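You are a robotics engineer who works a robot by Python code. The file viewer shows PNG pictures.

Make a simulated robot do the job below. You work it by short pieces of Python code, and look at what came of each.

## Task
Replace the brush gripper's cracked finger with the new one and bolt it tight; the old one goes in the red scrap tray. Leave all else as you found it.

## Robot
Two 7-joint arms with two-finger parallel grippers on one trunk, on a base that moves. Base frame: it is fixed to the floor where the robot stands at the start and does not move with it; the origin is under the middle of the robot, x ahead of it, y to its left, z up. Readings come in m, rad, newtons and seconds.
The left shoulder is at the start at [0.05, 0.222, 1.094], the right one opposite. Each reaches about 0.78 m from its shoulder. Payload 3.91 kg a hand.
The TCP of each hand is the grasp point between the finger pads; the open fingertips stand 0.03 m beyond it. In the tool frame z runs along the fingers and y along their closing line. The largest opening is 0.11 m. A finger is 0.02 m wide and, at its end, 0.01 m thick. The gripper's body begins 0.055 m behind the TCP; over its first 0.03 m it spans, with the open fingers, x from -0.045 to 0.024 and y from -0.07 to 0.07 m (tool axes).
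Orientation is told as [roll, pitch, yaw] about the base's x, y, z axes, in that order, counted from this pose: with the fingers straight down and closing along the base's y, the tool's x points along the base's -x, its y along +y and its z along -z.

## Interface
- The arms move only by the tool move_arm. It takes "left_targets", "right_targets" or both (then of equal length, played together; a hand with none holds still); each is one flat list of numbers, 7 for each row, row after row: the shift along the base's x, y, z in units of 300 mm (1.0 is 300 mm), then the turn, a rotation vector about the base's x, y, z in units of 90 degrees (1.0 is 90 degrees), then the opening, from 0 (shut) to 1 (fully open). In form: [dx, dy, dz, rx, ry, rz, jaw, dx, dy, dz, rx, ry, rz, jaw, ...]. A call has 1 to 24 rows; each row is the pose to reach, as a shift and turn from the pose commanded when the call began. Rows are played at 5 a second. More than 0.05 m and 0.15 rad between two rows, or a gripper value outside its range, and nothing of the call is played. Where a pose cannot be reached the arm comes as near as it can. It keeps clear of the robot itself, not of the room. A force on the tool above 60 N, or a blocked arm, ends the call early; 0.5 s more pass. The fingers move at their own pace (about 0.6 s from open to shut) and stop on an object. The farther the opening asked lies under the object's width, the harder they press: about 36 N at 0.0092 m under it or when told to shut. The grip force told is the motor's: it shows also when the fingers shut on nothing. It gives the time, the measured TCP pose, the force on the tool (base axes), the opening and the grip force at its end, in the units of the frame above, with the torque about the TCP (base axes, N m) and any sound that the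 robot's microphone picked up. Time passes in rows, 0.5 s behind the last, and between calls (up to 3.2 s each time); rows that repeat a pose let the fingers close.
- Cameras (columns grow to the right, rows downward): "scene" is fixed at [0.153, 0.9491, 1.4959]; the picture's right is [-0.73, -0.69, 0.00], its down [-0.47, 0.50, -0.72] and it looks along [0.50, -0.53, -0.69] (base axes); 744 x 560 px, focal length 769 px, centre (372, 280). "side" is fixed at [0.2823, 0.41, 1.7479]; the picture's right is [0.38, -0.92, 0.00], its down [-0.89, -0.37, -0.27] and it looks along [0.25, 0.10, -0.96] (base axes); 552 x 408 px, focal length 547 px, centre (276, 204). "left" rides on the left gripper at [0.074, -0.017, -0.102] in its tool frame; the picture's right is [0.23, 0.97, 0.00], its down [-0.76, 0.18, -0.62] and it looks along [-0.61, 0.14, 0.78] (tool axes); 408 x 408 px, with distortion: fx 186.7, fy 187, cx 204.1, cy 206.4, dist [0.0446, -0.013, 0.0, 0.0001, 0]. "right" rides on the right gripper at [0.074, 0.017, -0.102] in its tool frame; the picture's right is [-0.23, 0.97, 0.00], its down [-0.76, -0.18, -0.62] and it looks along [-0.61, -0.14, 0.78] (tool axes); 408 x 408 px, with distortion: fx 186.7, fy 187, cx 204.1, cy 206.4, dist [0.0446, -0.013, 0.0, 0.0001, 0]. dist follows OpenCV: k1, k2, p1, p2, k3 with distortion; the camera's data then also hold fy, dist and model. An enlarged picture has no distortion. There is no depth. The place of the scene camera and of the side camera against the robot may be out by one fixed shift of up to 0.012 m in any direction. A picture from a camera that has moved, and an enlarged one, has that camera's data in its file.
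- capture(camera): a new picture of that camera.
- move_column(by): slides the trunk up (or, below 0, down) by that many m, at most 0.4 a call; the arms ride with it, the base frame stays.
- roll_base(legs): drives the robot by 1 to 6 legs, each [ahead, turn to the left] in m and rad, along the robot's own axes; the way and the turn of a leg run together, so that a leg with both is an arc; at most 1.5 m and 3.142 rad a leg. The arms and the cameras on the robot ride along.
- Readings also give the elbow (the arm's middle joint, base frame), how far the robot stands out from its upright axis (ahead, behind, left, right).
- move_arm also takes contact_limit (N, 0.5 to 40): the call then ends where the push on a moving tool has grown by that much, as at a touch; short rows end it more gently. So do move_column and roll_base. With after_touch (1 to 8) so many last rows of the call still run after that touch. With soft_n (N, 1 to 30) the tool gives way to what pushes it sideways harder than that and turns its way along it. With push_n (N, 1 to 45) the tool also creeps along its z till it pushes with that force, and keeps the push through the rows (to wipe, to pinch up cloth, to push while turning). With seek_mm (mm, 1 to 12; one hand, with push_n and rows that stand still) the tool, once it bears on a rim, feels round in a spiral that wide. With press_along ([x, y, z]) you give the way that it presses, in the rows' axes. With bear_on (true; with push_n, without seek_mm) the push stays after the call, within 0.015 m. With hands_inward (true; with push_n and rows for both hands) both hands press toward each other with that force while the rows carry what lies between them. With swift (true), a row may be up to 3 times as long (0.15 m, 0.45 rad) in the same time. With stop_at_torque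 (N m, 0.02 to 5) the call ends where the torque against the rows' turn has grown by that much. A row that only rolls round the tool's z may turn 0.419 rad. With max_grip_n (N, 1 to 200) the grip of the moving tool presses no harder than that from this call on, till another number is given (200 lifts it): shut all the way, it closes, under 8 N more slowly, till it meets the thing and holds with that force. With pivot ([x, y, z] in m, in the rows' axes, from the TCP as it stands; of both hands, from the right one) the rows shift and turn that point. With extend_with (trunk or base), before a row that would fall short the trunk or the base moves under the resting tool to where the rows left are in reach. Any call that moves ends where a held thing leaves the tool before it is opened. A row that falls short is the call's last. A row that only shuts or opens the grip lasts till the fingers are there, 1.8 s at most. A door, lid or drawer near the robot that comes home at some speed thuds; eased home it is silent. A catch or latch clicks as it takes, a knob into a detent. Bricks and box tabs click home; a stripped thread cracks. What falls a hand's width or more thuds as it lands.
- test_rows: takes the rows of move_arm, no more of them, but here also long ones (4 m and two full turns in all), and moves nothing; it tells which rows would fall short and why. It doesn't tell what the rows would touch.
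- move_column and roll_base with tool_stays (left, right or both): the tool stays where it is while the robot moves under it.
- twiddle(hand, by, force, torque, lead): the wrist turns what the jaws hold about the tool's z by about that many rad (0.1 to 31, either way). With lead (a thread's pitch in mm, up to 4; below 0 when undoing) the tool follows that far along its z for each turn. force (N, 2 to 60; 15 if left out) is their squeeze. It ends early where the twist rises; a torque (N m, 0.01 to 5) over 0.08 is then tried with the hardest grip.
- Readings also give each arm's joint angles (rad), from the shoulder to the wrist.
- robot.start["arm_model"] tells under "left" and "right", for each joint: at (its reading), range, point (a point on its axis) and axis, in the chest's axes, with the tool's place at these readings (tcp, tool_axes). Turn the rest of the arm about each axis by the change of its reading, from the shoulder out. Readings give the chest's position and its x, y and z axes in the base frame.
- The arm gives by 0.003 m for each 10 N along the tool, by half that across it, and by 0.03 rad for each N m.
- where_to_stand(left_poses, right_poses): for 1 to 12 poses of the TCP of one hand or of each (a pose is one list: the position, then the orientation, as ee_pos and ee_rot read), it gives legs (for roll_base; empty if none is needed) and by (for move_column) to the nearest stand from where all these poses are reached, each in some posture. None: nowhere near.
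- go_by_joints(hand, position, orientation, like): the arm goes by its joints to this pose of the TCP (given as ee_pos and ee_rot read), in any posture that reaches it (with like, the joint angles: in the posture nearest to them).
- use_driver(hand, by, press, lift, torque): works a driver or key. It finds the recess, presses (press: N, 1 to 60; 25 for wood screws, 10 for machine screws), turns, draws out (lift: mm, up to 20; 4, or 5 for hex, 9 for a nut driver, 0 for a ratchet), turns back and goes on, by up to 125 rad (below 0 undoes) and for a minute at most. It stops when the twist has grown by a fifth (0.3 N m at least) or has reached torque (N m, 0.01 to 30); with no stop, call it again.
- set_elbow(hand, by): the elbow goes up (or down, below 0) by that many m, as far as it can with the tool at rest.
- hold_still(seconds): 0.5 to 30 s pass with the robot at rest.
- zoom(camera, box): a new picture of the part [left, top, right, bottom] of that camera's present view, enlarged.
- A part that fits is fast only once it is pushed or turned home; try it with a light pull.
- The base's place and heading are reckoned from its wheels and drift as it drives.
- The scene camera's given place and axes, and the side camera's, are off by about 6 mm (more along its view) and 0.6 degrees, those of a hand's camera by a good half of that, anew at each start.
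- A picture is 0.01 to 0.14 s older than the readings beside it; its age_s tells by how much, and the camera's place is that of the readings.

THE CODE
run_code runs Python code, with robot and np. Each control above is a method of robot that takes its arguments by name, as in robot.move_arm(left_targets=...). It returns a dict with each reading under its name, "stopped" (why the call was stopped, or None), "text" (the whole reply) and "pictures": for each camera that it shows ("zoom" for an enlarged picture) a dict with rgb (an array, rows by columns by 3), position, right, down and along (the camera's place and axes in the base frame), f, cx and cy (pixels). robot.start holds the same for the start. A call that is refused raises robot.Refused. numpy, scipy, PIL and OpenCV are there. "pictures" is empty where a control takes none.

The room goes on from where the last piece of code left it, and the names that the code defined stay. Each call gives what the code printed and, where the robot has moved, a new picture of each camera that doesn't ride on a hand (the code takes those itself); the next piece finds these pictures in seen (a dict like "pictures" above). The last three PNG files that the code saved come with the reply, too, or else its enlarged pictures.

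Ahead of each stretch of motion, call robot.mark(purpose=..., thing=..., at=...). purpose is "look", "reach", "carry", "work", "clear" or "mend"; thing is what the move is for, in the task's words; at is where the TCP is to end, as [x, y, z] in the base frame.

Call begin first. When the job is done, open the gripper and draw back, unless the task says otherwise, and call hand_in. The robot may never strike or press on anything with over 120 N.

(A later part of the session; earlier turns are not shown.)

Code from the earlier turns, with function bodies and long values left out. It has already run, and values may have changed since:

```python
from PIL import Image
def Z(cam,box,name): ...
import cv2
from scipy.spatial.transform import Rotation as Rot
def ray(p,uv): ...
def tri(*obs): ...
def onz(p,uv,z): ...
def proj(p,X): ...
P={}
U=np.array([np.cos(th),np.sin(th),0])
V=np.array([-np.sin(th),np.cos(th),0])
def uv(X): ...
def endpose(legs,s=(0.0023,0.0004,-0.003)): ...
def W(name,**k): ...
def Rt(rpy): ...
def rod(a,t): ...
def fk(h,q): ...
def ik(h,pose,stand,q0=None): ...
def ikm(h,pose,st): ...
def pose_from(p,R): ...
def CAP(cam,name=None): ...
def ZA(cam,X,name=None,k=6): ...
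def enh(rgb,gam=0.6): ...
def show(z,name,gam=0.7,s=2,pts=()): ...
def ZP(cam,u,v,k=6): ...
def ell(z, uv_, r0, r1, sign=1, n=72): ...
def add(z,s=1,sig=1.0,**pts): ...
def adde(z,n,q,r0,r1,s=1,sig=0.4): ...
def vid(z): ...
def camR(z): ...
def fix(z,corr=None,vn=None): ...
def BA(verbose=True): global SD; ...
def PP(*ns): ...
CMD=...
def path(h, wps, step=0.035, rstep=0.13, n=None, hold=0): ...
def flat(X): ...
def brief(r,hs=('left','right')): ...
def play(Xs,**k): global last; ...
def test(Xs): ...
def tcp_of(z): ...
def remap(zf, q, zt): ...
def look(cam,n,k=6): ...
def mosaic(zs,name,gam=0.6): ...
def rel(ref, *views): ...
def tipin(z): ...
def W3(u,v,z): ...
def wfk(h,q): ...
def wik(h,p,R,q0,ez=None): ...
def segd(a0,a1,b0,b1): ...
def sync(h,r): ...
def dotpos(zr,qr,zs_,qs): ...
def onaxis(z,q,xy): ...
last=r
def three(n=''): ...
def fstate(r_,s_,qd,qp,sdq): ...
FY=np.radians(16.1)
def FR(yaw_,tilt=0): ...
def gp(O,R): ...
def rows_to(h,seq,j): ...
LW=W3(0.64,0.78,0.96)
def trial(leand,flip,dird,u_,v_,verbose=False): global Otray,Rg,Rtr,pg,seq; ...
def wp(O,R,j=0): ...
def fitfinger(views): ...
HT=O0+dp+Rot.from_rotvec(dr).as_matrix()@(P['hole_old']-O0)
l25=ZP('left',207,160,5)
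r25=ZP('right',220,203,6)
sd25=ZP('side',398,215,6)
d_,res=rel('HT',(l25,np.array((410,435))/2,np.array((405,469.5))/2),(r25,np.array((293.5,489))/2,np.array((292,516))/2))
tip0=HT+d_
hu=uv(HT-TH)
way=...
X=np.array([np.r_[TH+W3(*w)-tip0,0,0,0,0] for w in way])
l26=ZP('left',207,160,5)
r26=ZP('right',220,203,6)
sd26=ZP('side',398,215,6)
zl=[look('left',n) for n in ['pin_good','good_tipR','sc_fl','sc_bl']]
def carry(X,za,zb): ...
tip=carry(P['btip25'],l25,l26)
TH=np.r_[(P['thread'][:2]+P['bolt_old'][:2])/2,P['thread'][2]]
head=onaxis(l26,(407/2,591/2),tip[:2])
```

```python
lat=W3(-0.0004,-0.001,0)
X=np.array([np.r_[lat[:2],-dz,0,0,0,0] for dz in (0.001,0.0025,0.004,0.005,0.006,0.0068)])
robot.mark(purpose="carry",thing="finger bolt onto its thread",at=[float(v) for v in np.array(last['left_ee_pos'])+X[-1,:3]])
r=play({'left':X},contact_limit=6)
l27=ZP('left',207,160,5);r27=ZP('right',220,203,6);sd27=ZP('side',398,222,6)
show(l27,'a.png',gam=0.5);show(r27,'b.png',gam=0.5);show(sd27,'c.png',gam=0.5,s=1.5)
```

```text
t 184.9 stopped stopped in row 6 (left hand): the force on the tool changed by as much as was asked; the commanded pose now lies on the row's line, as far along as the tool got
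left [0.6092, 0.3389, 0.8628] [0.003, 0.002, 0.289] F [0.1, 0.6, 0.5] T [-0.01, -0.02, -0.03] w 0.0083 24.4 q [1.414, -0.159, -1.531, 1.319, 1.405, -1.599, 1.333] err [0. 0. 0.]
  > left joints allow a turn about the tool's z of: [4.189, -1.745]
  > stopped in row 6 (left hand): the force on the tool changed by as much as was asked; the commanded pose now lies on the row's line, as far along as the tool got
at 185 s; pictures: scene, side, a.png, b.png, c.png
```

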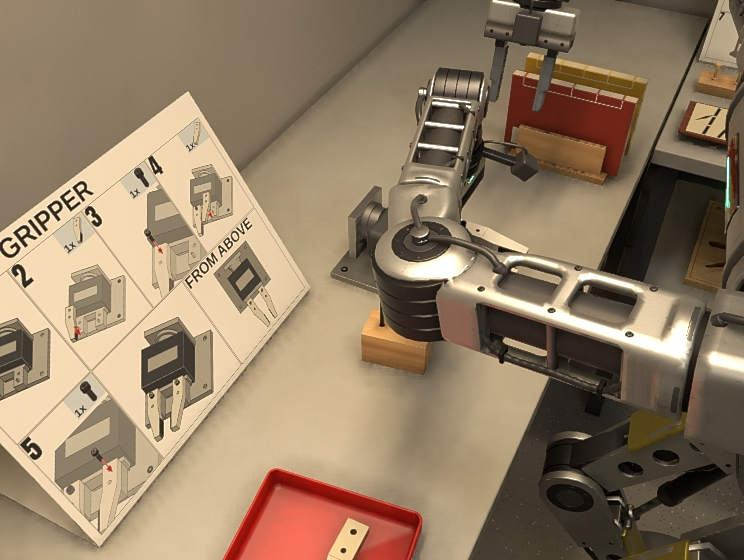

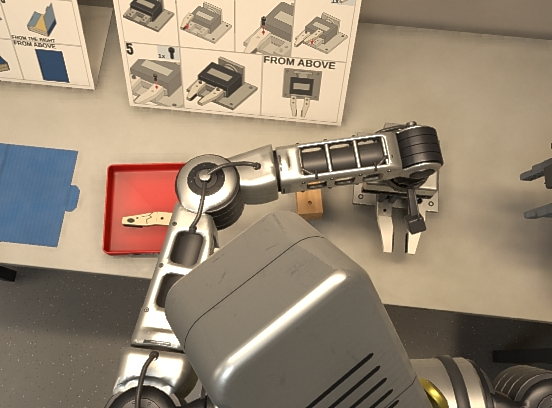

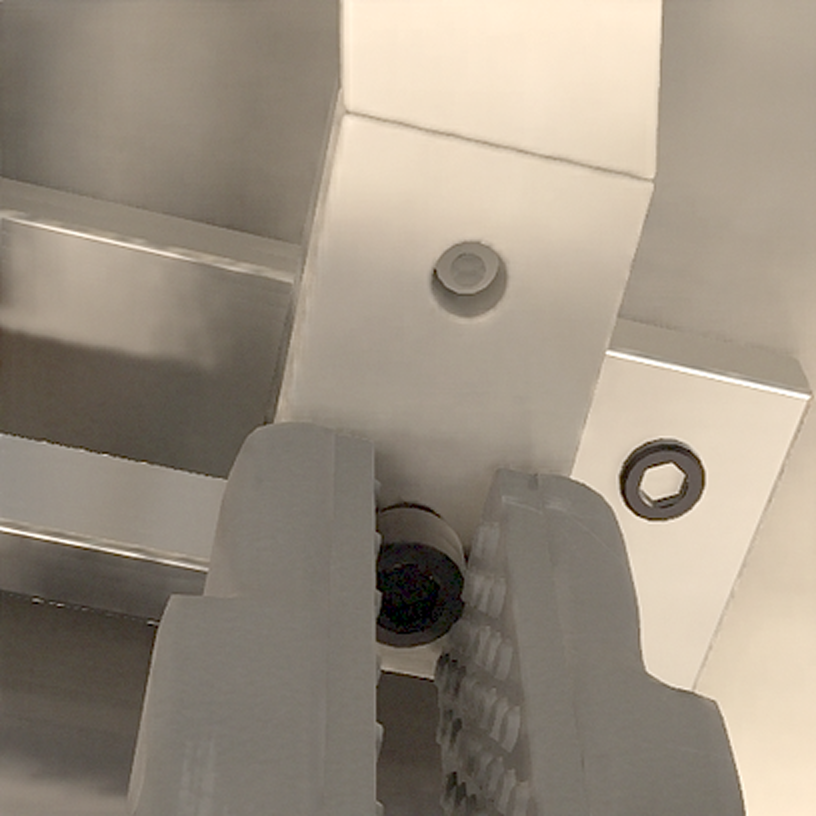

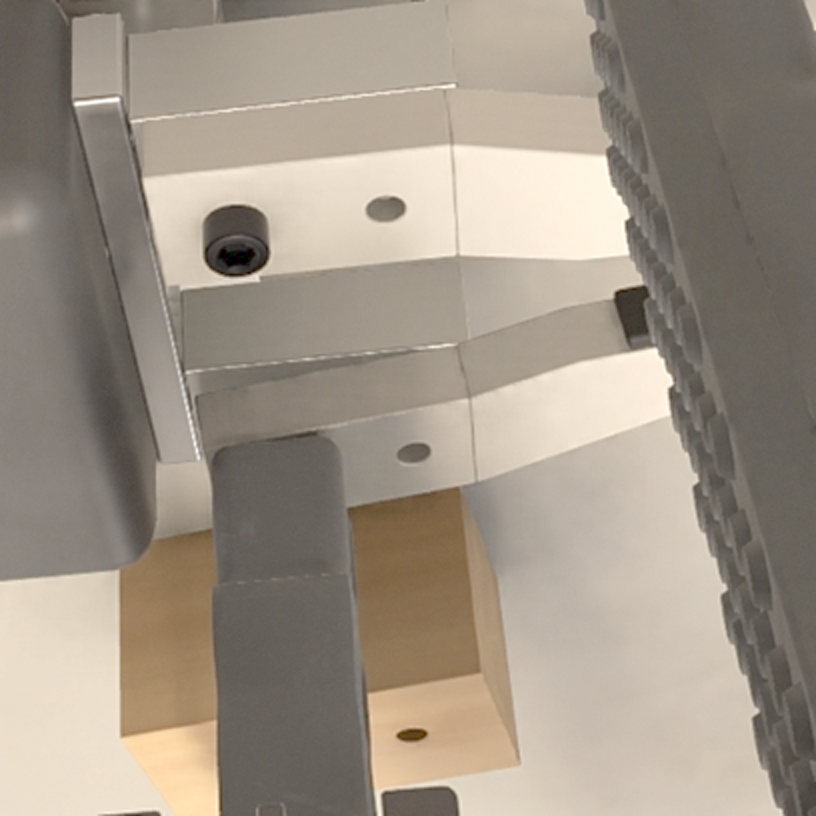

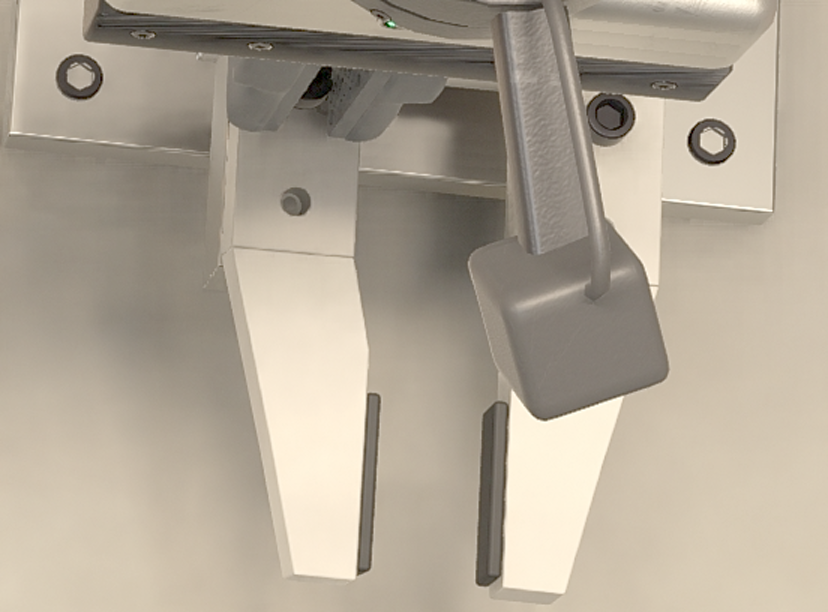

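```python
zl=[look('left',n) for n in ['pin_good']];mosaic(zl,'c.png')
add(l27,s=2,sc_fl=(662.5,481.5),pl_fl=(811,397),pintop=(467,267.5))
c_,i_=ell(zl[0][0],zl[0][1]+[3,0],19,30);print(c_,i_);add(zl[0][0],pin_good=c_)
BA(False)
tip=carry(P['btip25'],l25,l27);print('tip-thread',uv(tip-TH)*1000)
head=onaxis(l27,(407/2,594/2),tip[:2]);print(uv(head-P['bolt_old'])*1000)
```

```text
[204.451  203.7391]
[201.9077 202.4036] (44.9, 55.9, 136, 0.13)
tip-thread [-0.2  0.2  0.8]
[-0.1  0.   5.2]
at 185 s; pictures: c.png
```

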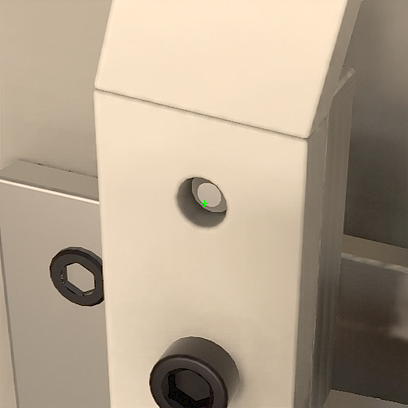

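```python
robot.mark(purpose="work",thing="finger bolt (start it by hand)",at=[0.6105,0.3383,0.859])
r=play({'left':np.array([[0,0,-0.001,0,0,0,0]])})
r=robot.twiddle(hand='left',by=13,force=15,lead=1);last=r
sync('left',r);brief(r,['left'])
l28=ZP('left',207,160,5);r28=ZP('right',220,203,6)
show(l28,'a.png',gam=0.45);show(r28,'b.png',gam=0.5);zl=[look('left',n) for n in ['pin_good','sc_fl']];mosaic(zl,'c.png')
```

```text
t 185.3 stopped None
left [0.6092, 0.3389, 0.8628] [0.005, -0.001, 0.29] F [1.8, 2.0, 2.5] T [0.04, -0.05, 0.02] w 0.0083 23.2 q [1.414, -0.159, -1.531, 1.319, 1.403, -1.599, 1.335] err [0. 0. 1.]
  > left joints allow a turn about the tool's z of: [4.189, -1.745]
t 209.4 stopped None
left [0.6112, 0.338, 0.8608] [-0.015, -0.002, 2.984] F [0.1, 0.4, -0.2] T [0.0, -0.02, -0.01] w 0.0154 0.0 q [1.281, -0.18, -1.384, 1.312, 1.223, -1.731, -2.286] err [0. 0. 0.]
  > fingers rolled: 13.003
  > strokes: 5
[206.3458 205.3642]
[201.2421 202.1412]
at 209 s; pictures: scene, side, a.png, b.png, c.png
```

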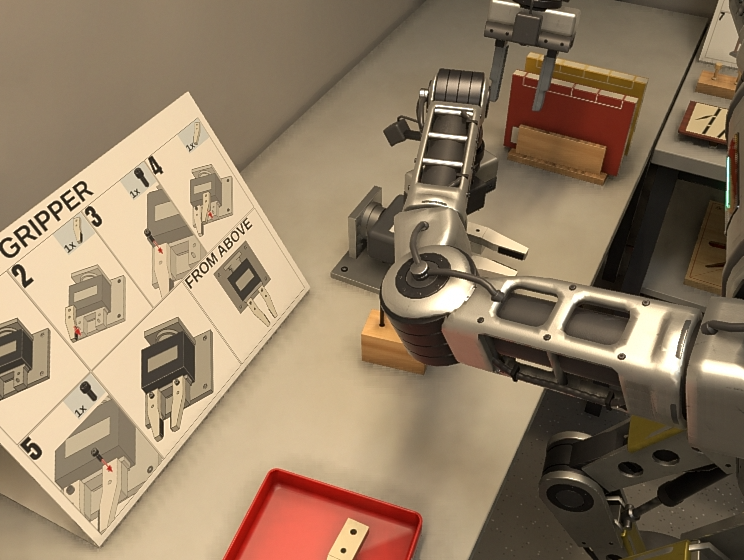

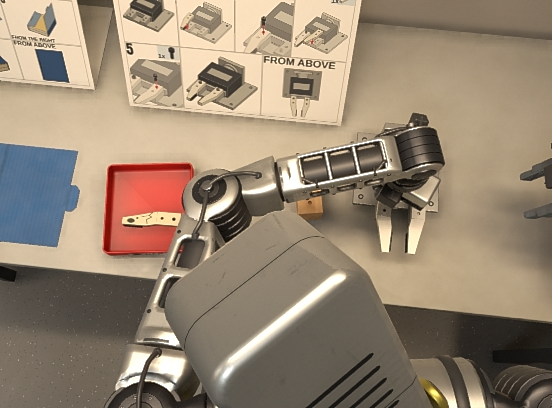

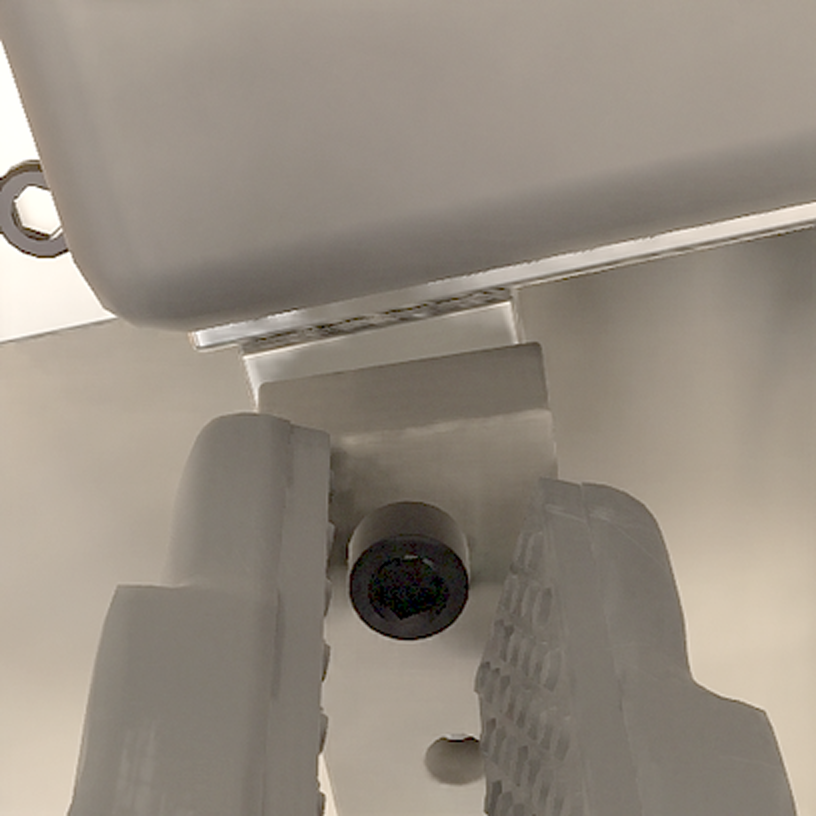

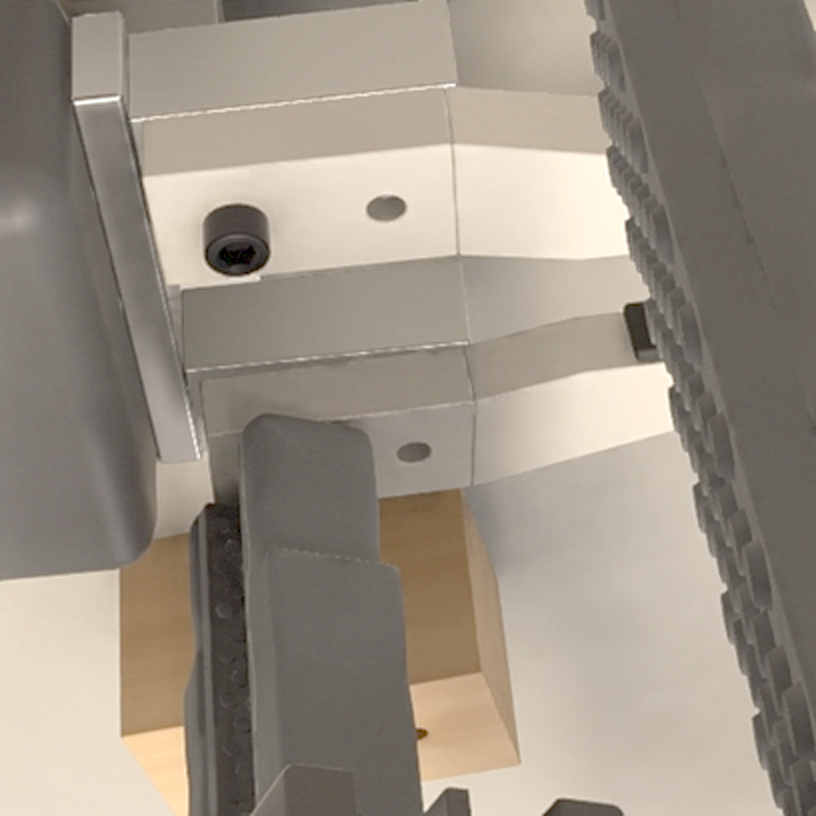

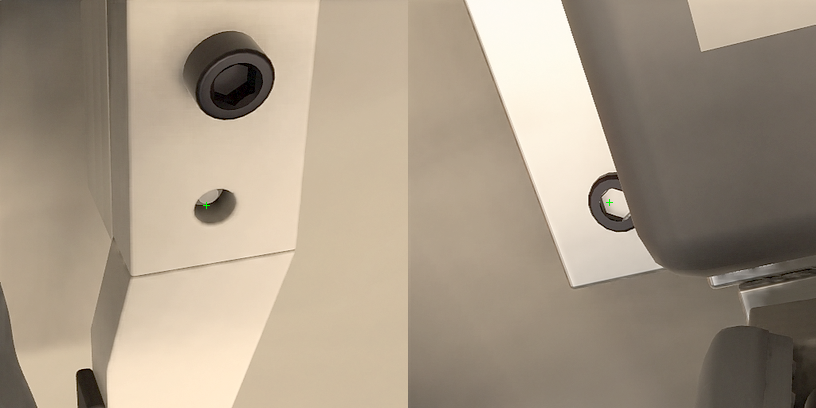

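```python
add(zl[0][0],pin_good=(215.3,206.5));add(zl[1][0],sc_fl=(208,203),pl_fl=(164,288),lab_fl=(293.5,52));BA()
head=onaxis(l28,(409/2,587/2),P['bolt_old'][:2]);print('head',uv(head-P['bolt_old'])*1000)
t_,R_=tcp_of(l28);print('tips vs seated head top',uv(t_+R_[:,2]*0.03-P['bolt_old'])*1000)
sd28=ZP('side',398,222,6);s28=ZP('scene',472,248,6);show(sd28,'a.png',s=1.5);show(s28,'b.png',s=1.5)
```

```text
scene [-3.9 -1.8  8.2  1.5 -3.7  4.8] [1.3 1.3 1.5 1.2 1.2 1.2]
side [-4.2 -4.6 -8.3 -0.2  2.7  3.1] [1.6 1.9 1.7 1.9 1.7 1.1]
right [ 0.6 -1.8  3.  -7.9  1.8  0.4] [0.3 0.7 0.8 1.3 1.2 1. ]
left [-3.3  2.7 -3.5 -1.6  2.3  7.5] [0.4 0.7 0.8 1.6 1.5 1.3]
rms 0.41864295529904166
head [0.  0.1 2.9]
tips vs seated head top [ 0.   0.2 -2.6]
at 209 s; pictures: a.png, b.png
```

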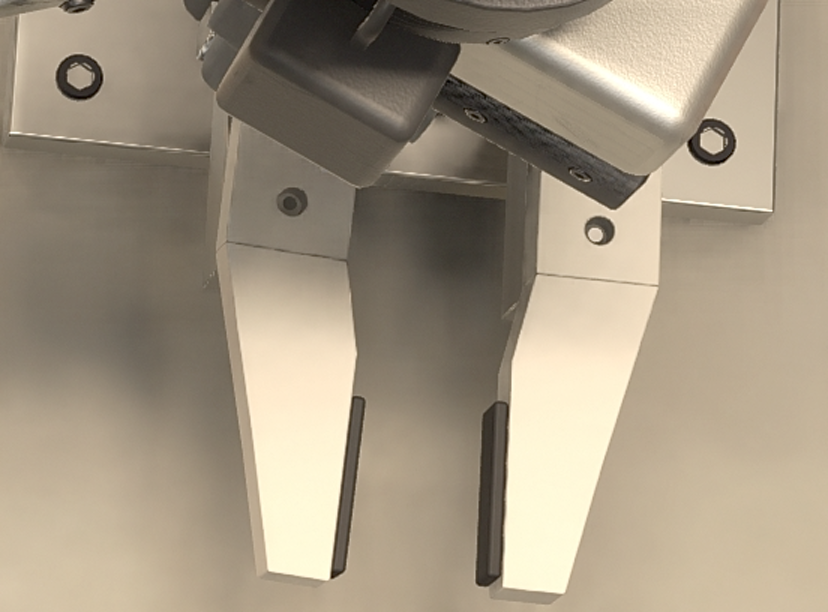

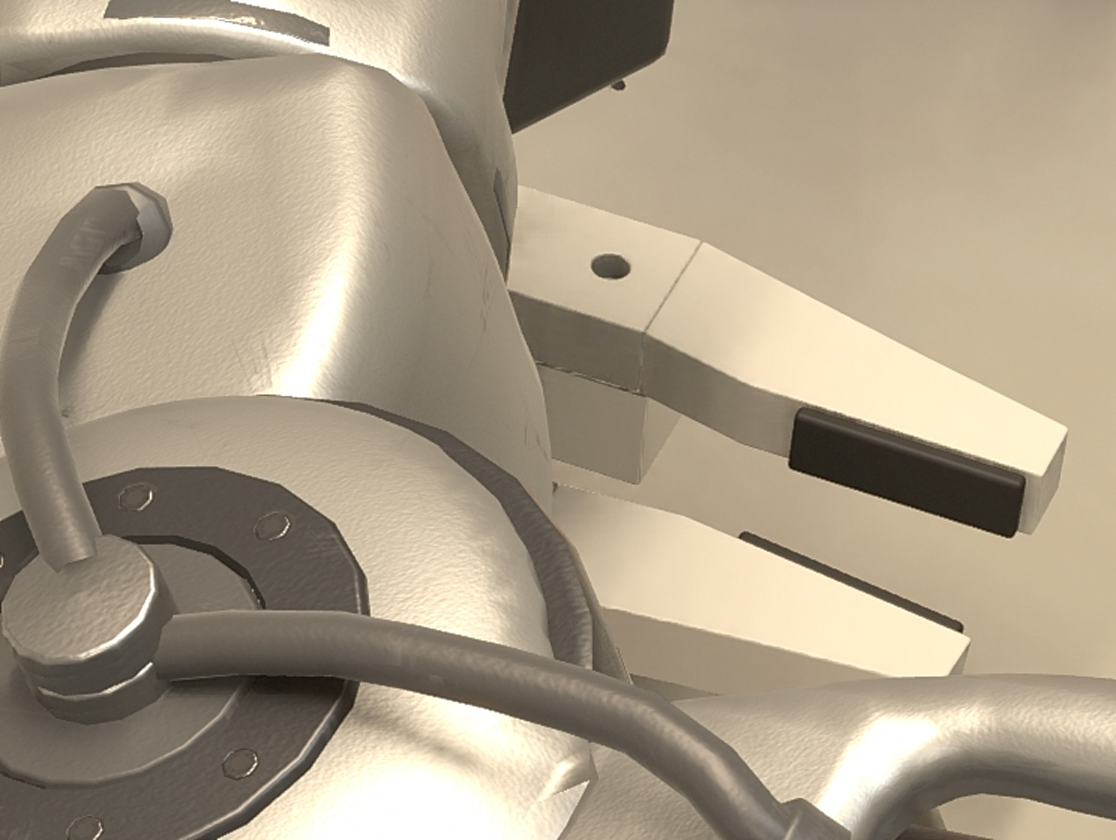

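```python
dp,dr=fitfinger([(s28,1.5,dict(old_tipR=(971,637),old_midR=(553,482))),(sd28,1.5,dict(old_tipL=(268,570),old_tipR=(330,579),old_midL=(228,243),old_midR=(347,261),pin_old=(291.5,201.5)))])
robot.mark(purpose="work",thing="finger bolt (run it down by hand)",at=[0.6108,0.3383,0.860])
rv=Rot.from_matrix(Rt([0,0,2.984])@CMD['left'][1].T).as_rotvec()*0.7
r=play({'left':np.array([[*(np.cross(rv,[0,0,0.028])+[0,0,0.0016]),*rv,0.012]])})
r=robot.twiddle(hand='left',by=14.5,force=15,lead=1);last=r
sync('left',r);brief(r,['left'])
l29=ZP('left',207,160,5);r29=ZP('right',220,203,6);sd29=ZP('side',398,222,6);s29=ZP('scene',472,248,6)
Image.fromarray(cv2.resize(np.hstack([enh(l29['rgb'],0.45),enh(r29['rgb'],0.5)]),None,fx=2,fy=2,interpolation=cv2.INTER_CUBIC)).save('a.png');show(sd29,'b.png',s=1.5);zl=[look('left',n) for n in ['pin_good','sc_fl']];mosaic(zl,'c.png')
```

```text
shift mm (rear,left,up) [0.27 0.13 0.88] deg [-0.21 -4.48 -2.92] rms 1.13
t 210.3 stopped None
left [0.6106, 0.3389, 0.861] [-0.002, 0.0, 2.985] F [-0.4, 0.7, -0.6] T [-0.02, -0.03, -0.01] w 0.0125 0.0 q [1.279, -0.176, -1.379, 1.318, 1.227, -1.726, -2.288] err [-0.6  0.6 -1.4]
  > left joints allow a turn about the tool's z of: [0.698, -5.411]
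t 250.1 stopped None
left [0.6105, 0.3387, 0.8612] [-0.004, -0.003, -0.001] F [0.0, 0.4, -0.5] T [0.0, 0.0, 0.01] w 0.0159 0.1 q [1.206, -0.187, -1.295, 1.321, 1.127, -1.791, 0.981] err [0. 0. 0.]
  > fingers rolled: 14.504
  > strokes: 7
[202.0667 203.3858]
[201.7532 203.0353]
at 250 s; pictures: scene, side, a.png, b.png, c.png
```

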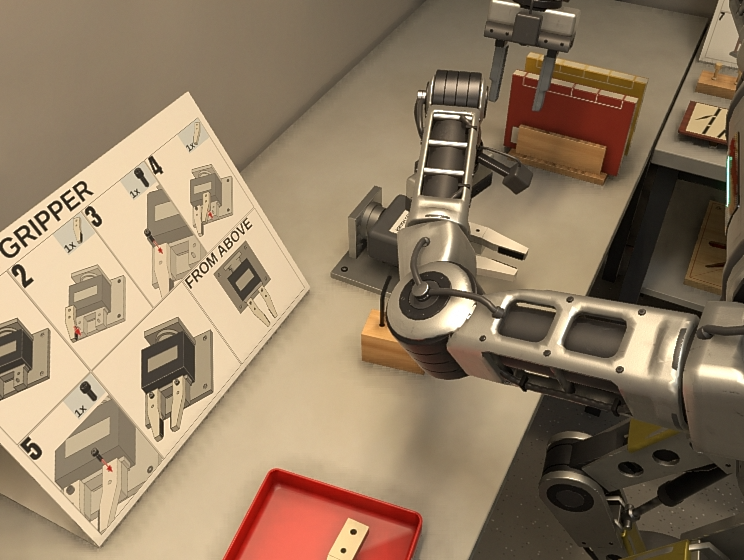

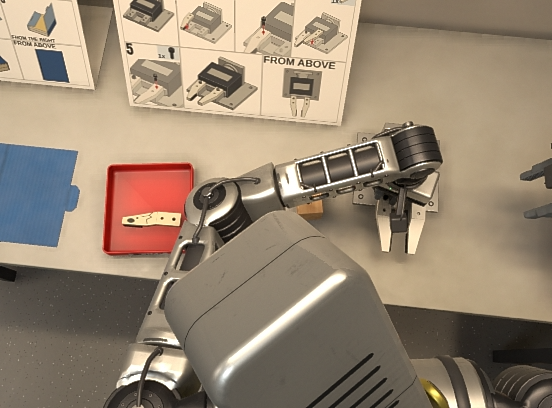

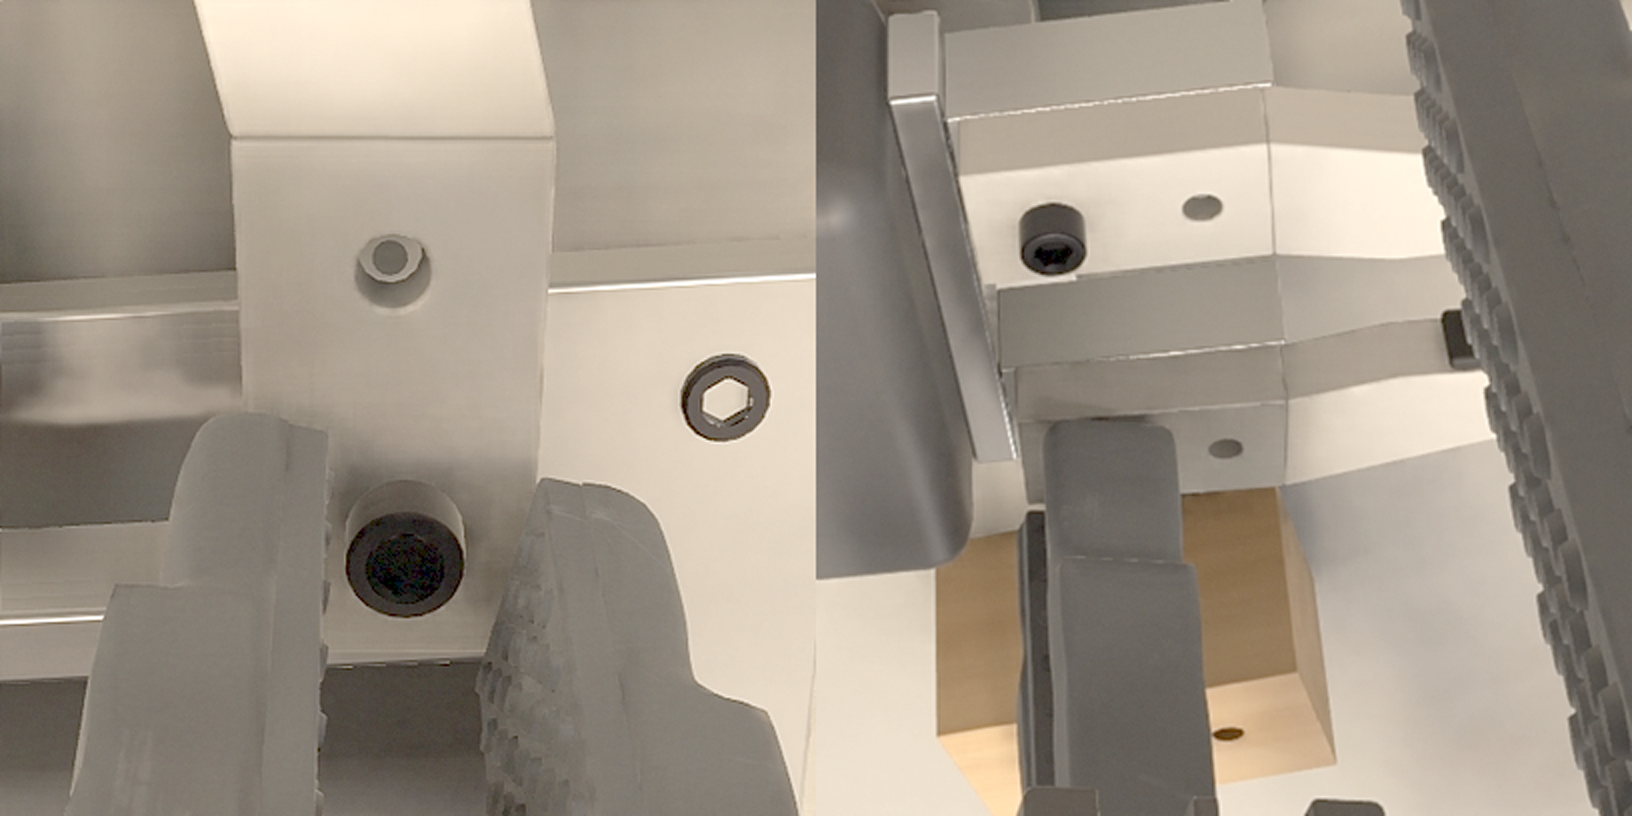

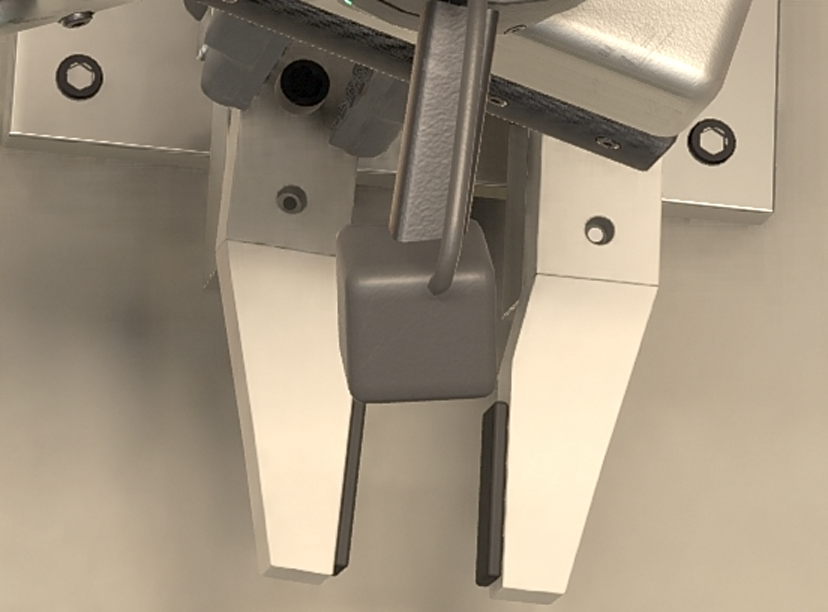

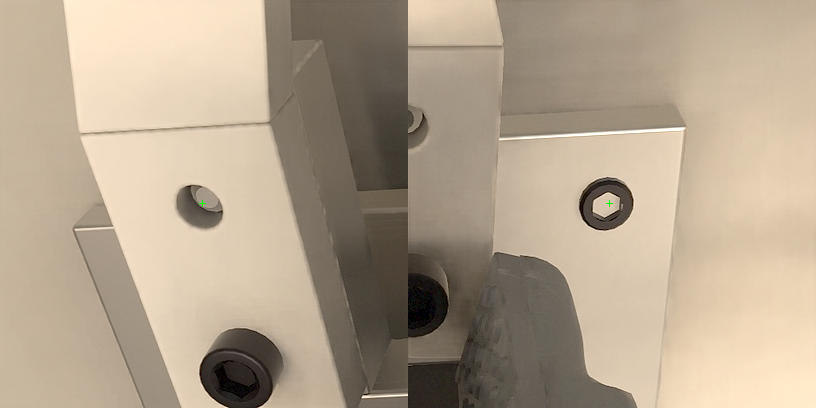

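```python
add(zl[0][0],pin_good=(200,206));add(zl[1][0],sc_fl=(198.5,205),pl_fl=(278,128));add(l29,s=2,pintop=(391,256.5));BA(False)
head=onaxis(l29,(405/2,564/2),P['bolt_old'][:2]);print('head',uv(head-P['bolt_old'])*1000)
t_,R_=tcp_of(l29);print('tips vs seated head top',uv(t_+R_[:,2]*0.03-P['bolt_old'])*1000)
dp,dr=fitfinger([(l29,2,dict(old_midR=(231,138),old_midL=(554,138),pin_old=(393,272))),(sd29,1.5,dict(old_tipL=(271,565),old_tipR=(333,575),old_midL=(227,240),pin_old=(291.5,199.5)))])
show(s29,'a.png',s=1.5)
```

```text
head [-0.  -0.1  0.6]
tips vs seated head top [ 0.6  0.1 -2.4]
shift mm (rear,left,up) [0.56 0.14 0.09] deg [ 1.14 -2.22 -3.05] rms 0.6
at 250 s; pictures: a.png
```

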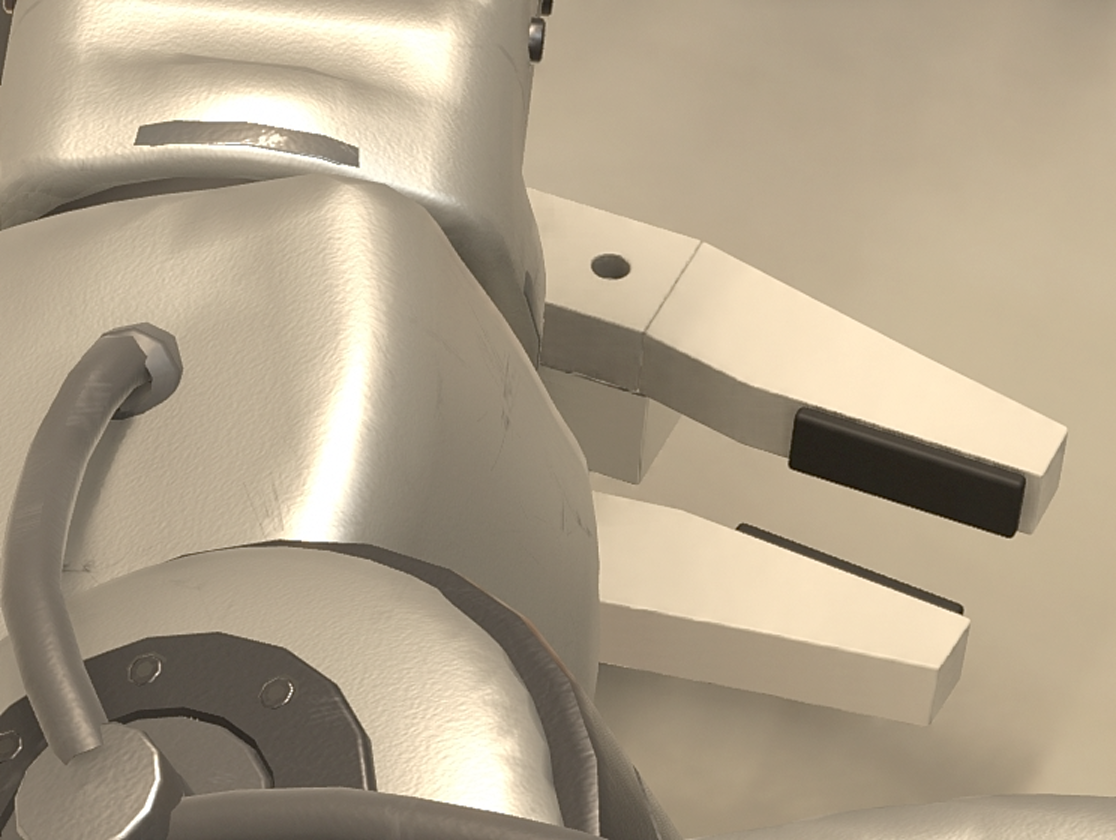

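```python
CMD['left'][0]=t_.copy()
tg=np.r_[(P['bolt_old']-0.008*U)[:2],0.8415];Rq=Rt([0,0,FY])
robot.mark(purpose="work",thing="new finger (square it with its jaw)",at=[float(v) for v in tg])
rv=Rot.from_matrix(Rq@CMD['left'][1].T).as_rotvec();dd=tg-t_
X=np.array([np.r_[dd[:2]*a_,dd[2]*b_,rv*a_,j_] for a_,b_,j_ in [(0.4,0,0.038),(0.8,0.05,0.038),(1,0.4,0.038),(1,0.8,0.036),(1,1,0.032),(1,1,0)]])
r=play({'left':X},max_grip_n=20)
l30=ZP('left',207,160,4);r30=ZP('right',220,203,6);sd30=ZP('side',398,222,6);s30=ZP('scene',472,248,6)
Image.fromarray(cv2.resize(np.hstack([enh(l30['rgb'],0.45),enh(r30['rgb'],0.5)]),None,fx=2,fy=2,interpolation=cv2.INTER_CUBIC)).save('a.png');show(sd30,'b.png',s=1.5)
```

```text
t 252.5 stopped None
left [0.6022, 0.3351, 0.8413] [0.002, 0.001, 0.282] F [0.0, 0.4, 0.1] T [-0.09, -0.04, -0.04] w 0.0239 18.5 q [1.225, -0.164, -1.395, 1.347, 1.183, -1.714, 1.309] err [-1.  -0.7 -0.2]
  > left joints allow a turn about the tool's z of: [4.363, -1.92]
at 253 s; pictures: scene, side, a.png, b.png
```

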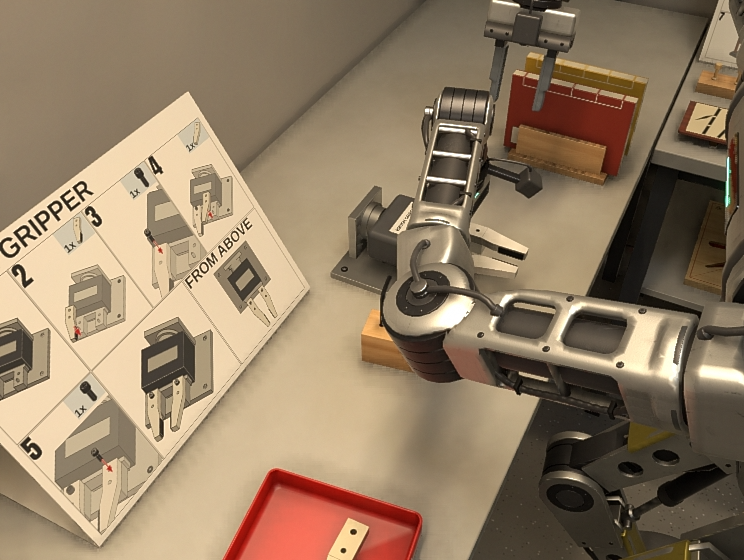

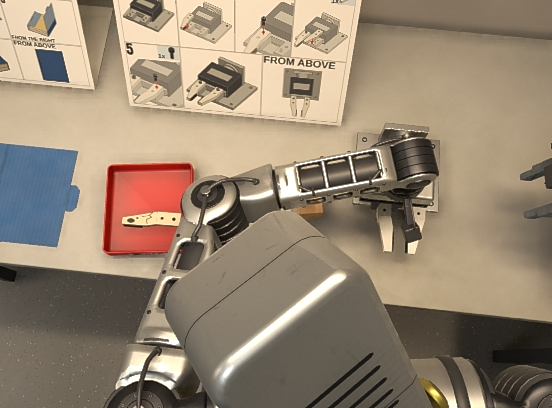

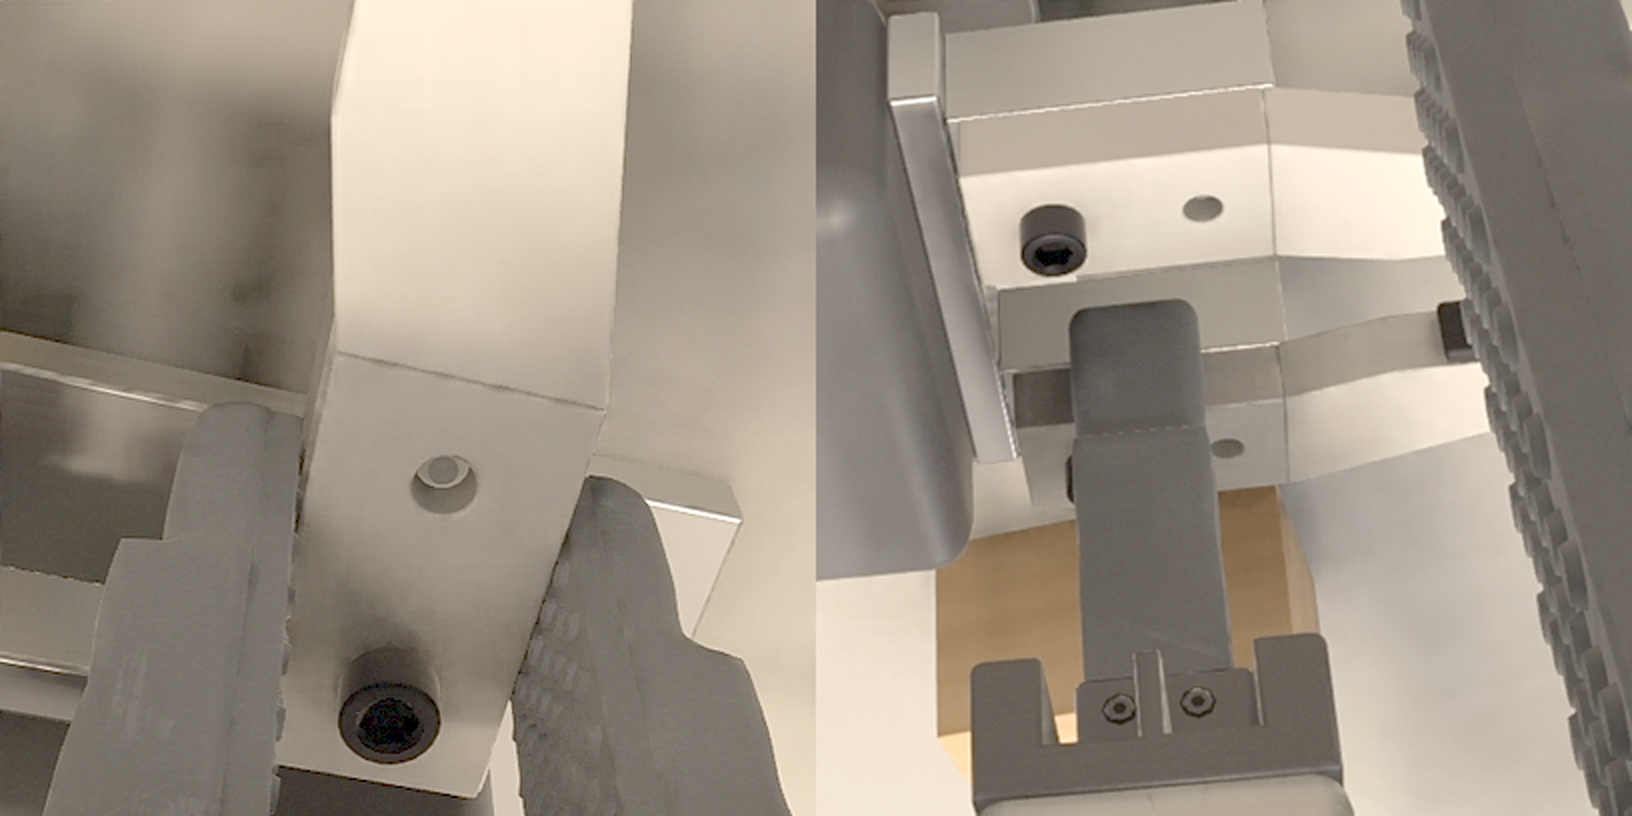

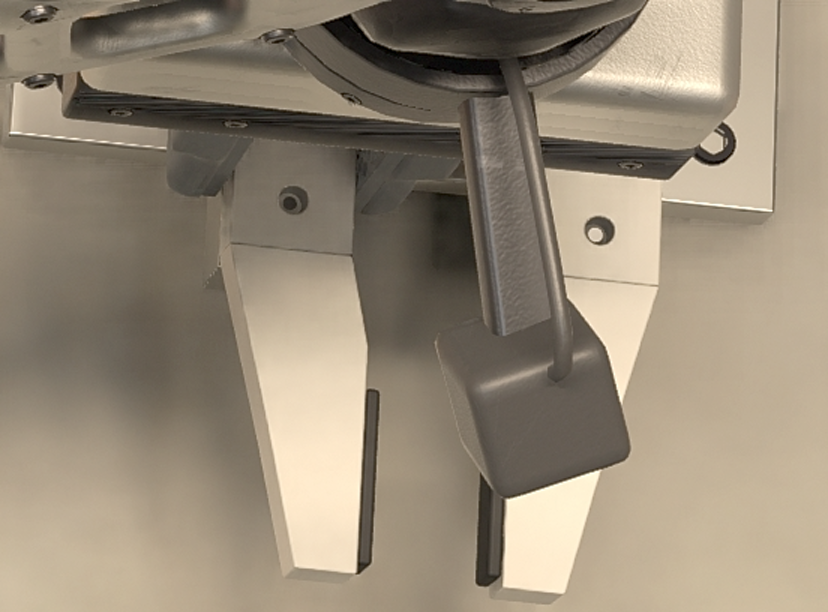

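```python
l0=CMD['left'][0].copy();CMD['left'][2]=0.04
XL=path('left',[(l0+[0,0,0.04],None,0.04),(l0+0.06*V+[0,0,0.09],None,0.045),(LW,Rt([0,0,0.6]),0.08)],n=21,hold=2);XL=np.vstack([[0,0,0,0,0,0,0.04],XL])
KP=np.array([0.5927,0.478,0.905]);Rk=Rt([0,0,2.052])
XR=path('right',[(KP+[0.005,-0.03,0.028],Rk,0.03),(KP,Rk,0.028)],n=17);XR=np.vstack([np.tile([0,0,0,0,0,0,0.05],(7,1)),XR])
print([round(float(np.linalg.norm((l0+l[:3]-CMD['right'][0]-r_[:3])[:2])),2) for l,r_ in zip(XL,XR)])
print(np.linalg.norm(np.diff(XL[:,:3],axis=0),axis=1).max(),np.linalg.norm(np.diff(XR[:,:3],axis=0),axis=1).max())
tt=robot.test_rows(left_targets=flat(XL),right_targets=flat(XR))['text'];print(tt);assert 'every row' in tt
robot.mark(purpose="reach",thing="hex key",at=[0.5927,0.478,0.852])
r=play({'right':XR,'left':XL})
v31=ZP('right',219,140,4);s31=ZP('scene',388,292,5);show(v31,'a.png');show(s31,'b.png',gam=0.55,s=1.5)
sd31=ZP('side',398,222,6);s31b=ZP('scene',472,248,6);Image.fromarray(np.hstack([enh(s31b['rgb'],0.6),cv2.resize(enh(sd31['rgb'],0.6),(758,560))])).save('c.png')
```

```text
[0.21, 0.21, 0.21, 0.23, 0.26, 0.29, 0.32, 0.34, 0.35, 0.36, 0.36, 0.37, 0.38, 0.39, 0.41, 0.42, 0.44, 0.45, 0.47, 0.49, 0.51, 0.51, 0.49, 0.49]
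0.040565615134528235 0.027050509381786943
every row is in reach
t 258.5 stopped None
right [0.5939, 0.4801, 0.9046] [0.003, -0.002, 2.053] F [-0.2, 0.7, 0.1] T [-0.02, -0.01, 0.01] w 0.0293 0.0 q [1.6, 0.229, -1.6, 1.576, 1.6, -1.546, -0.279] err [ 1.2  2.1 -0.4]
left [0.4001, 0.9269, 0.959] [0.001, -0.003, 0.603] F [-0.8, 0.0, 0.6] T [-0.01, 0.0, 0.0] w 0.0808 0.0 q [1.475, 1.276, -1.253, 1.388, 1.497, -1.784, 0.276] err [-0.1  0.7 -1. ]
  > left joints allow a turn about the tool's z of: [3.142, -2.618]
  > right joints allow a turn about the tool's z of: [3.316, -2.618]
at 259 s; pictures: scene, side, a.png, b.png, c.png
```

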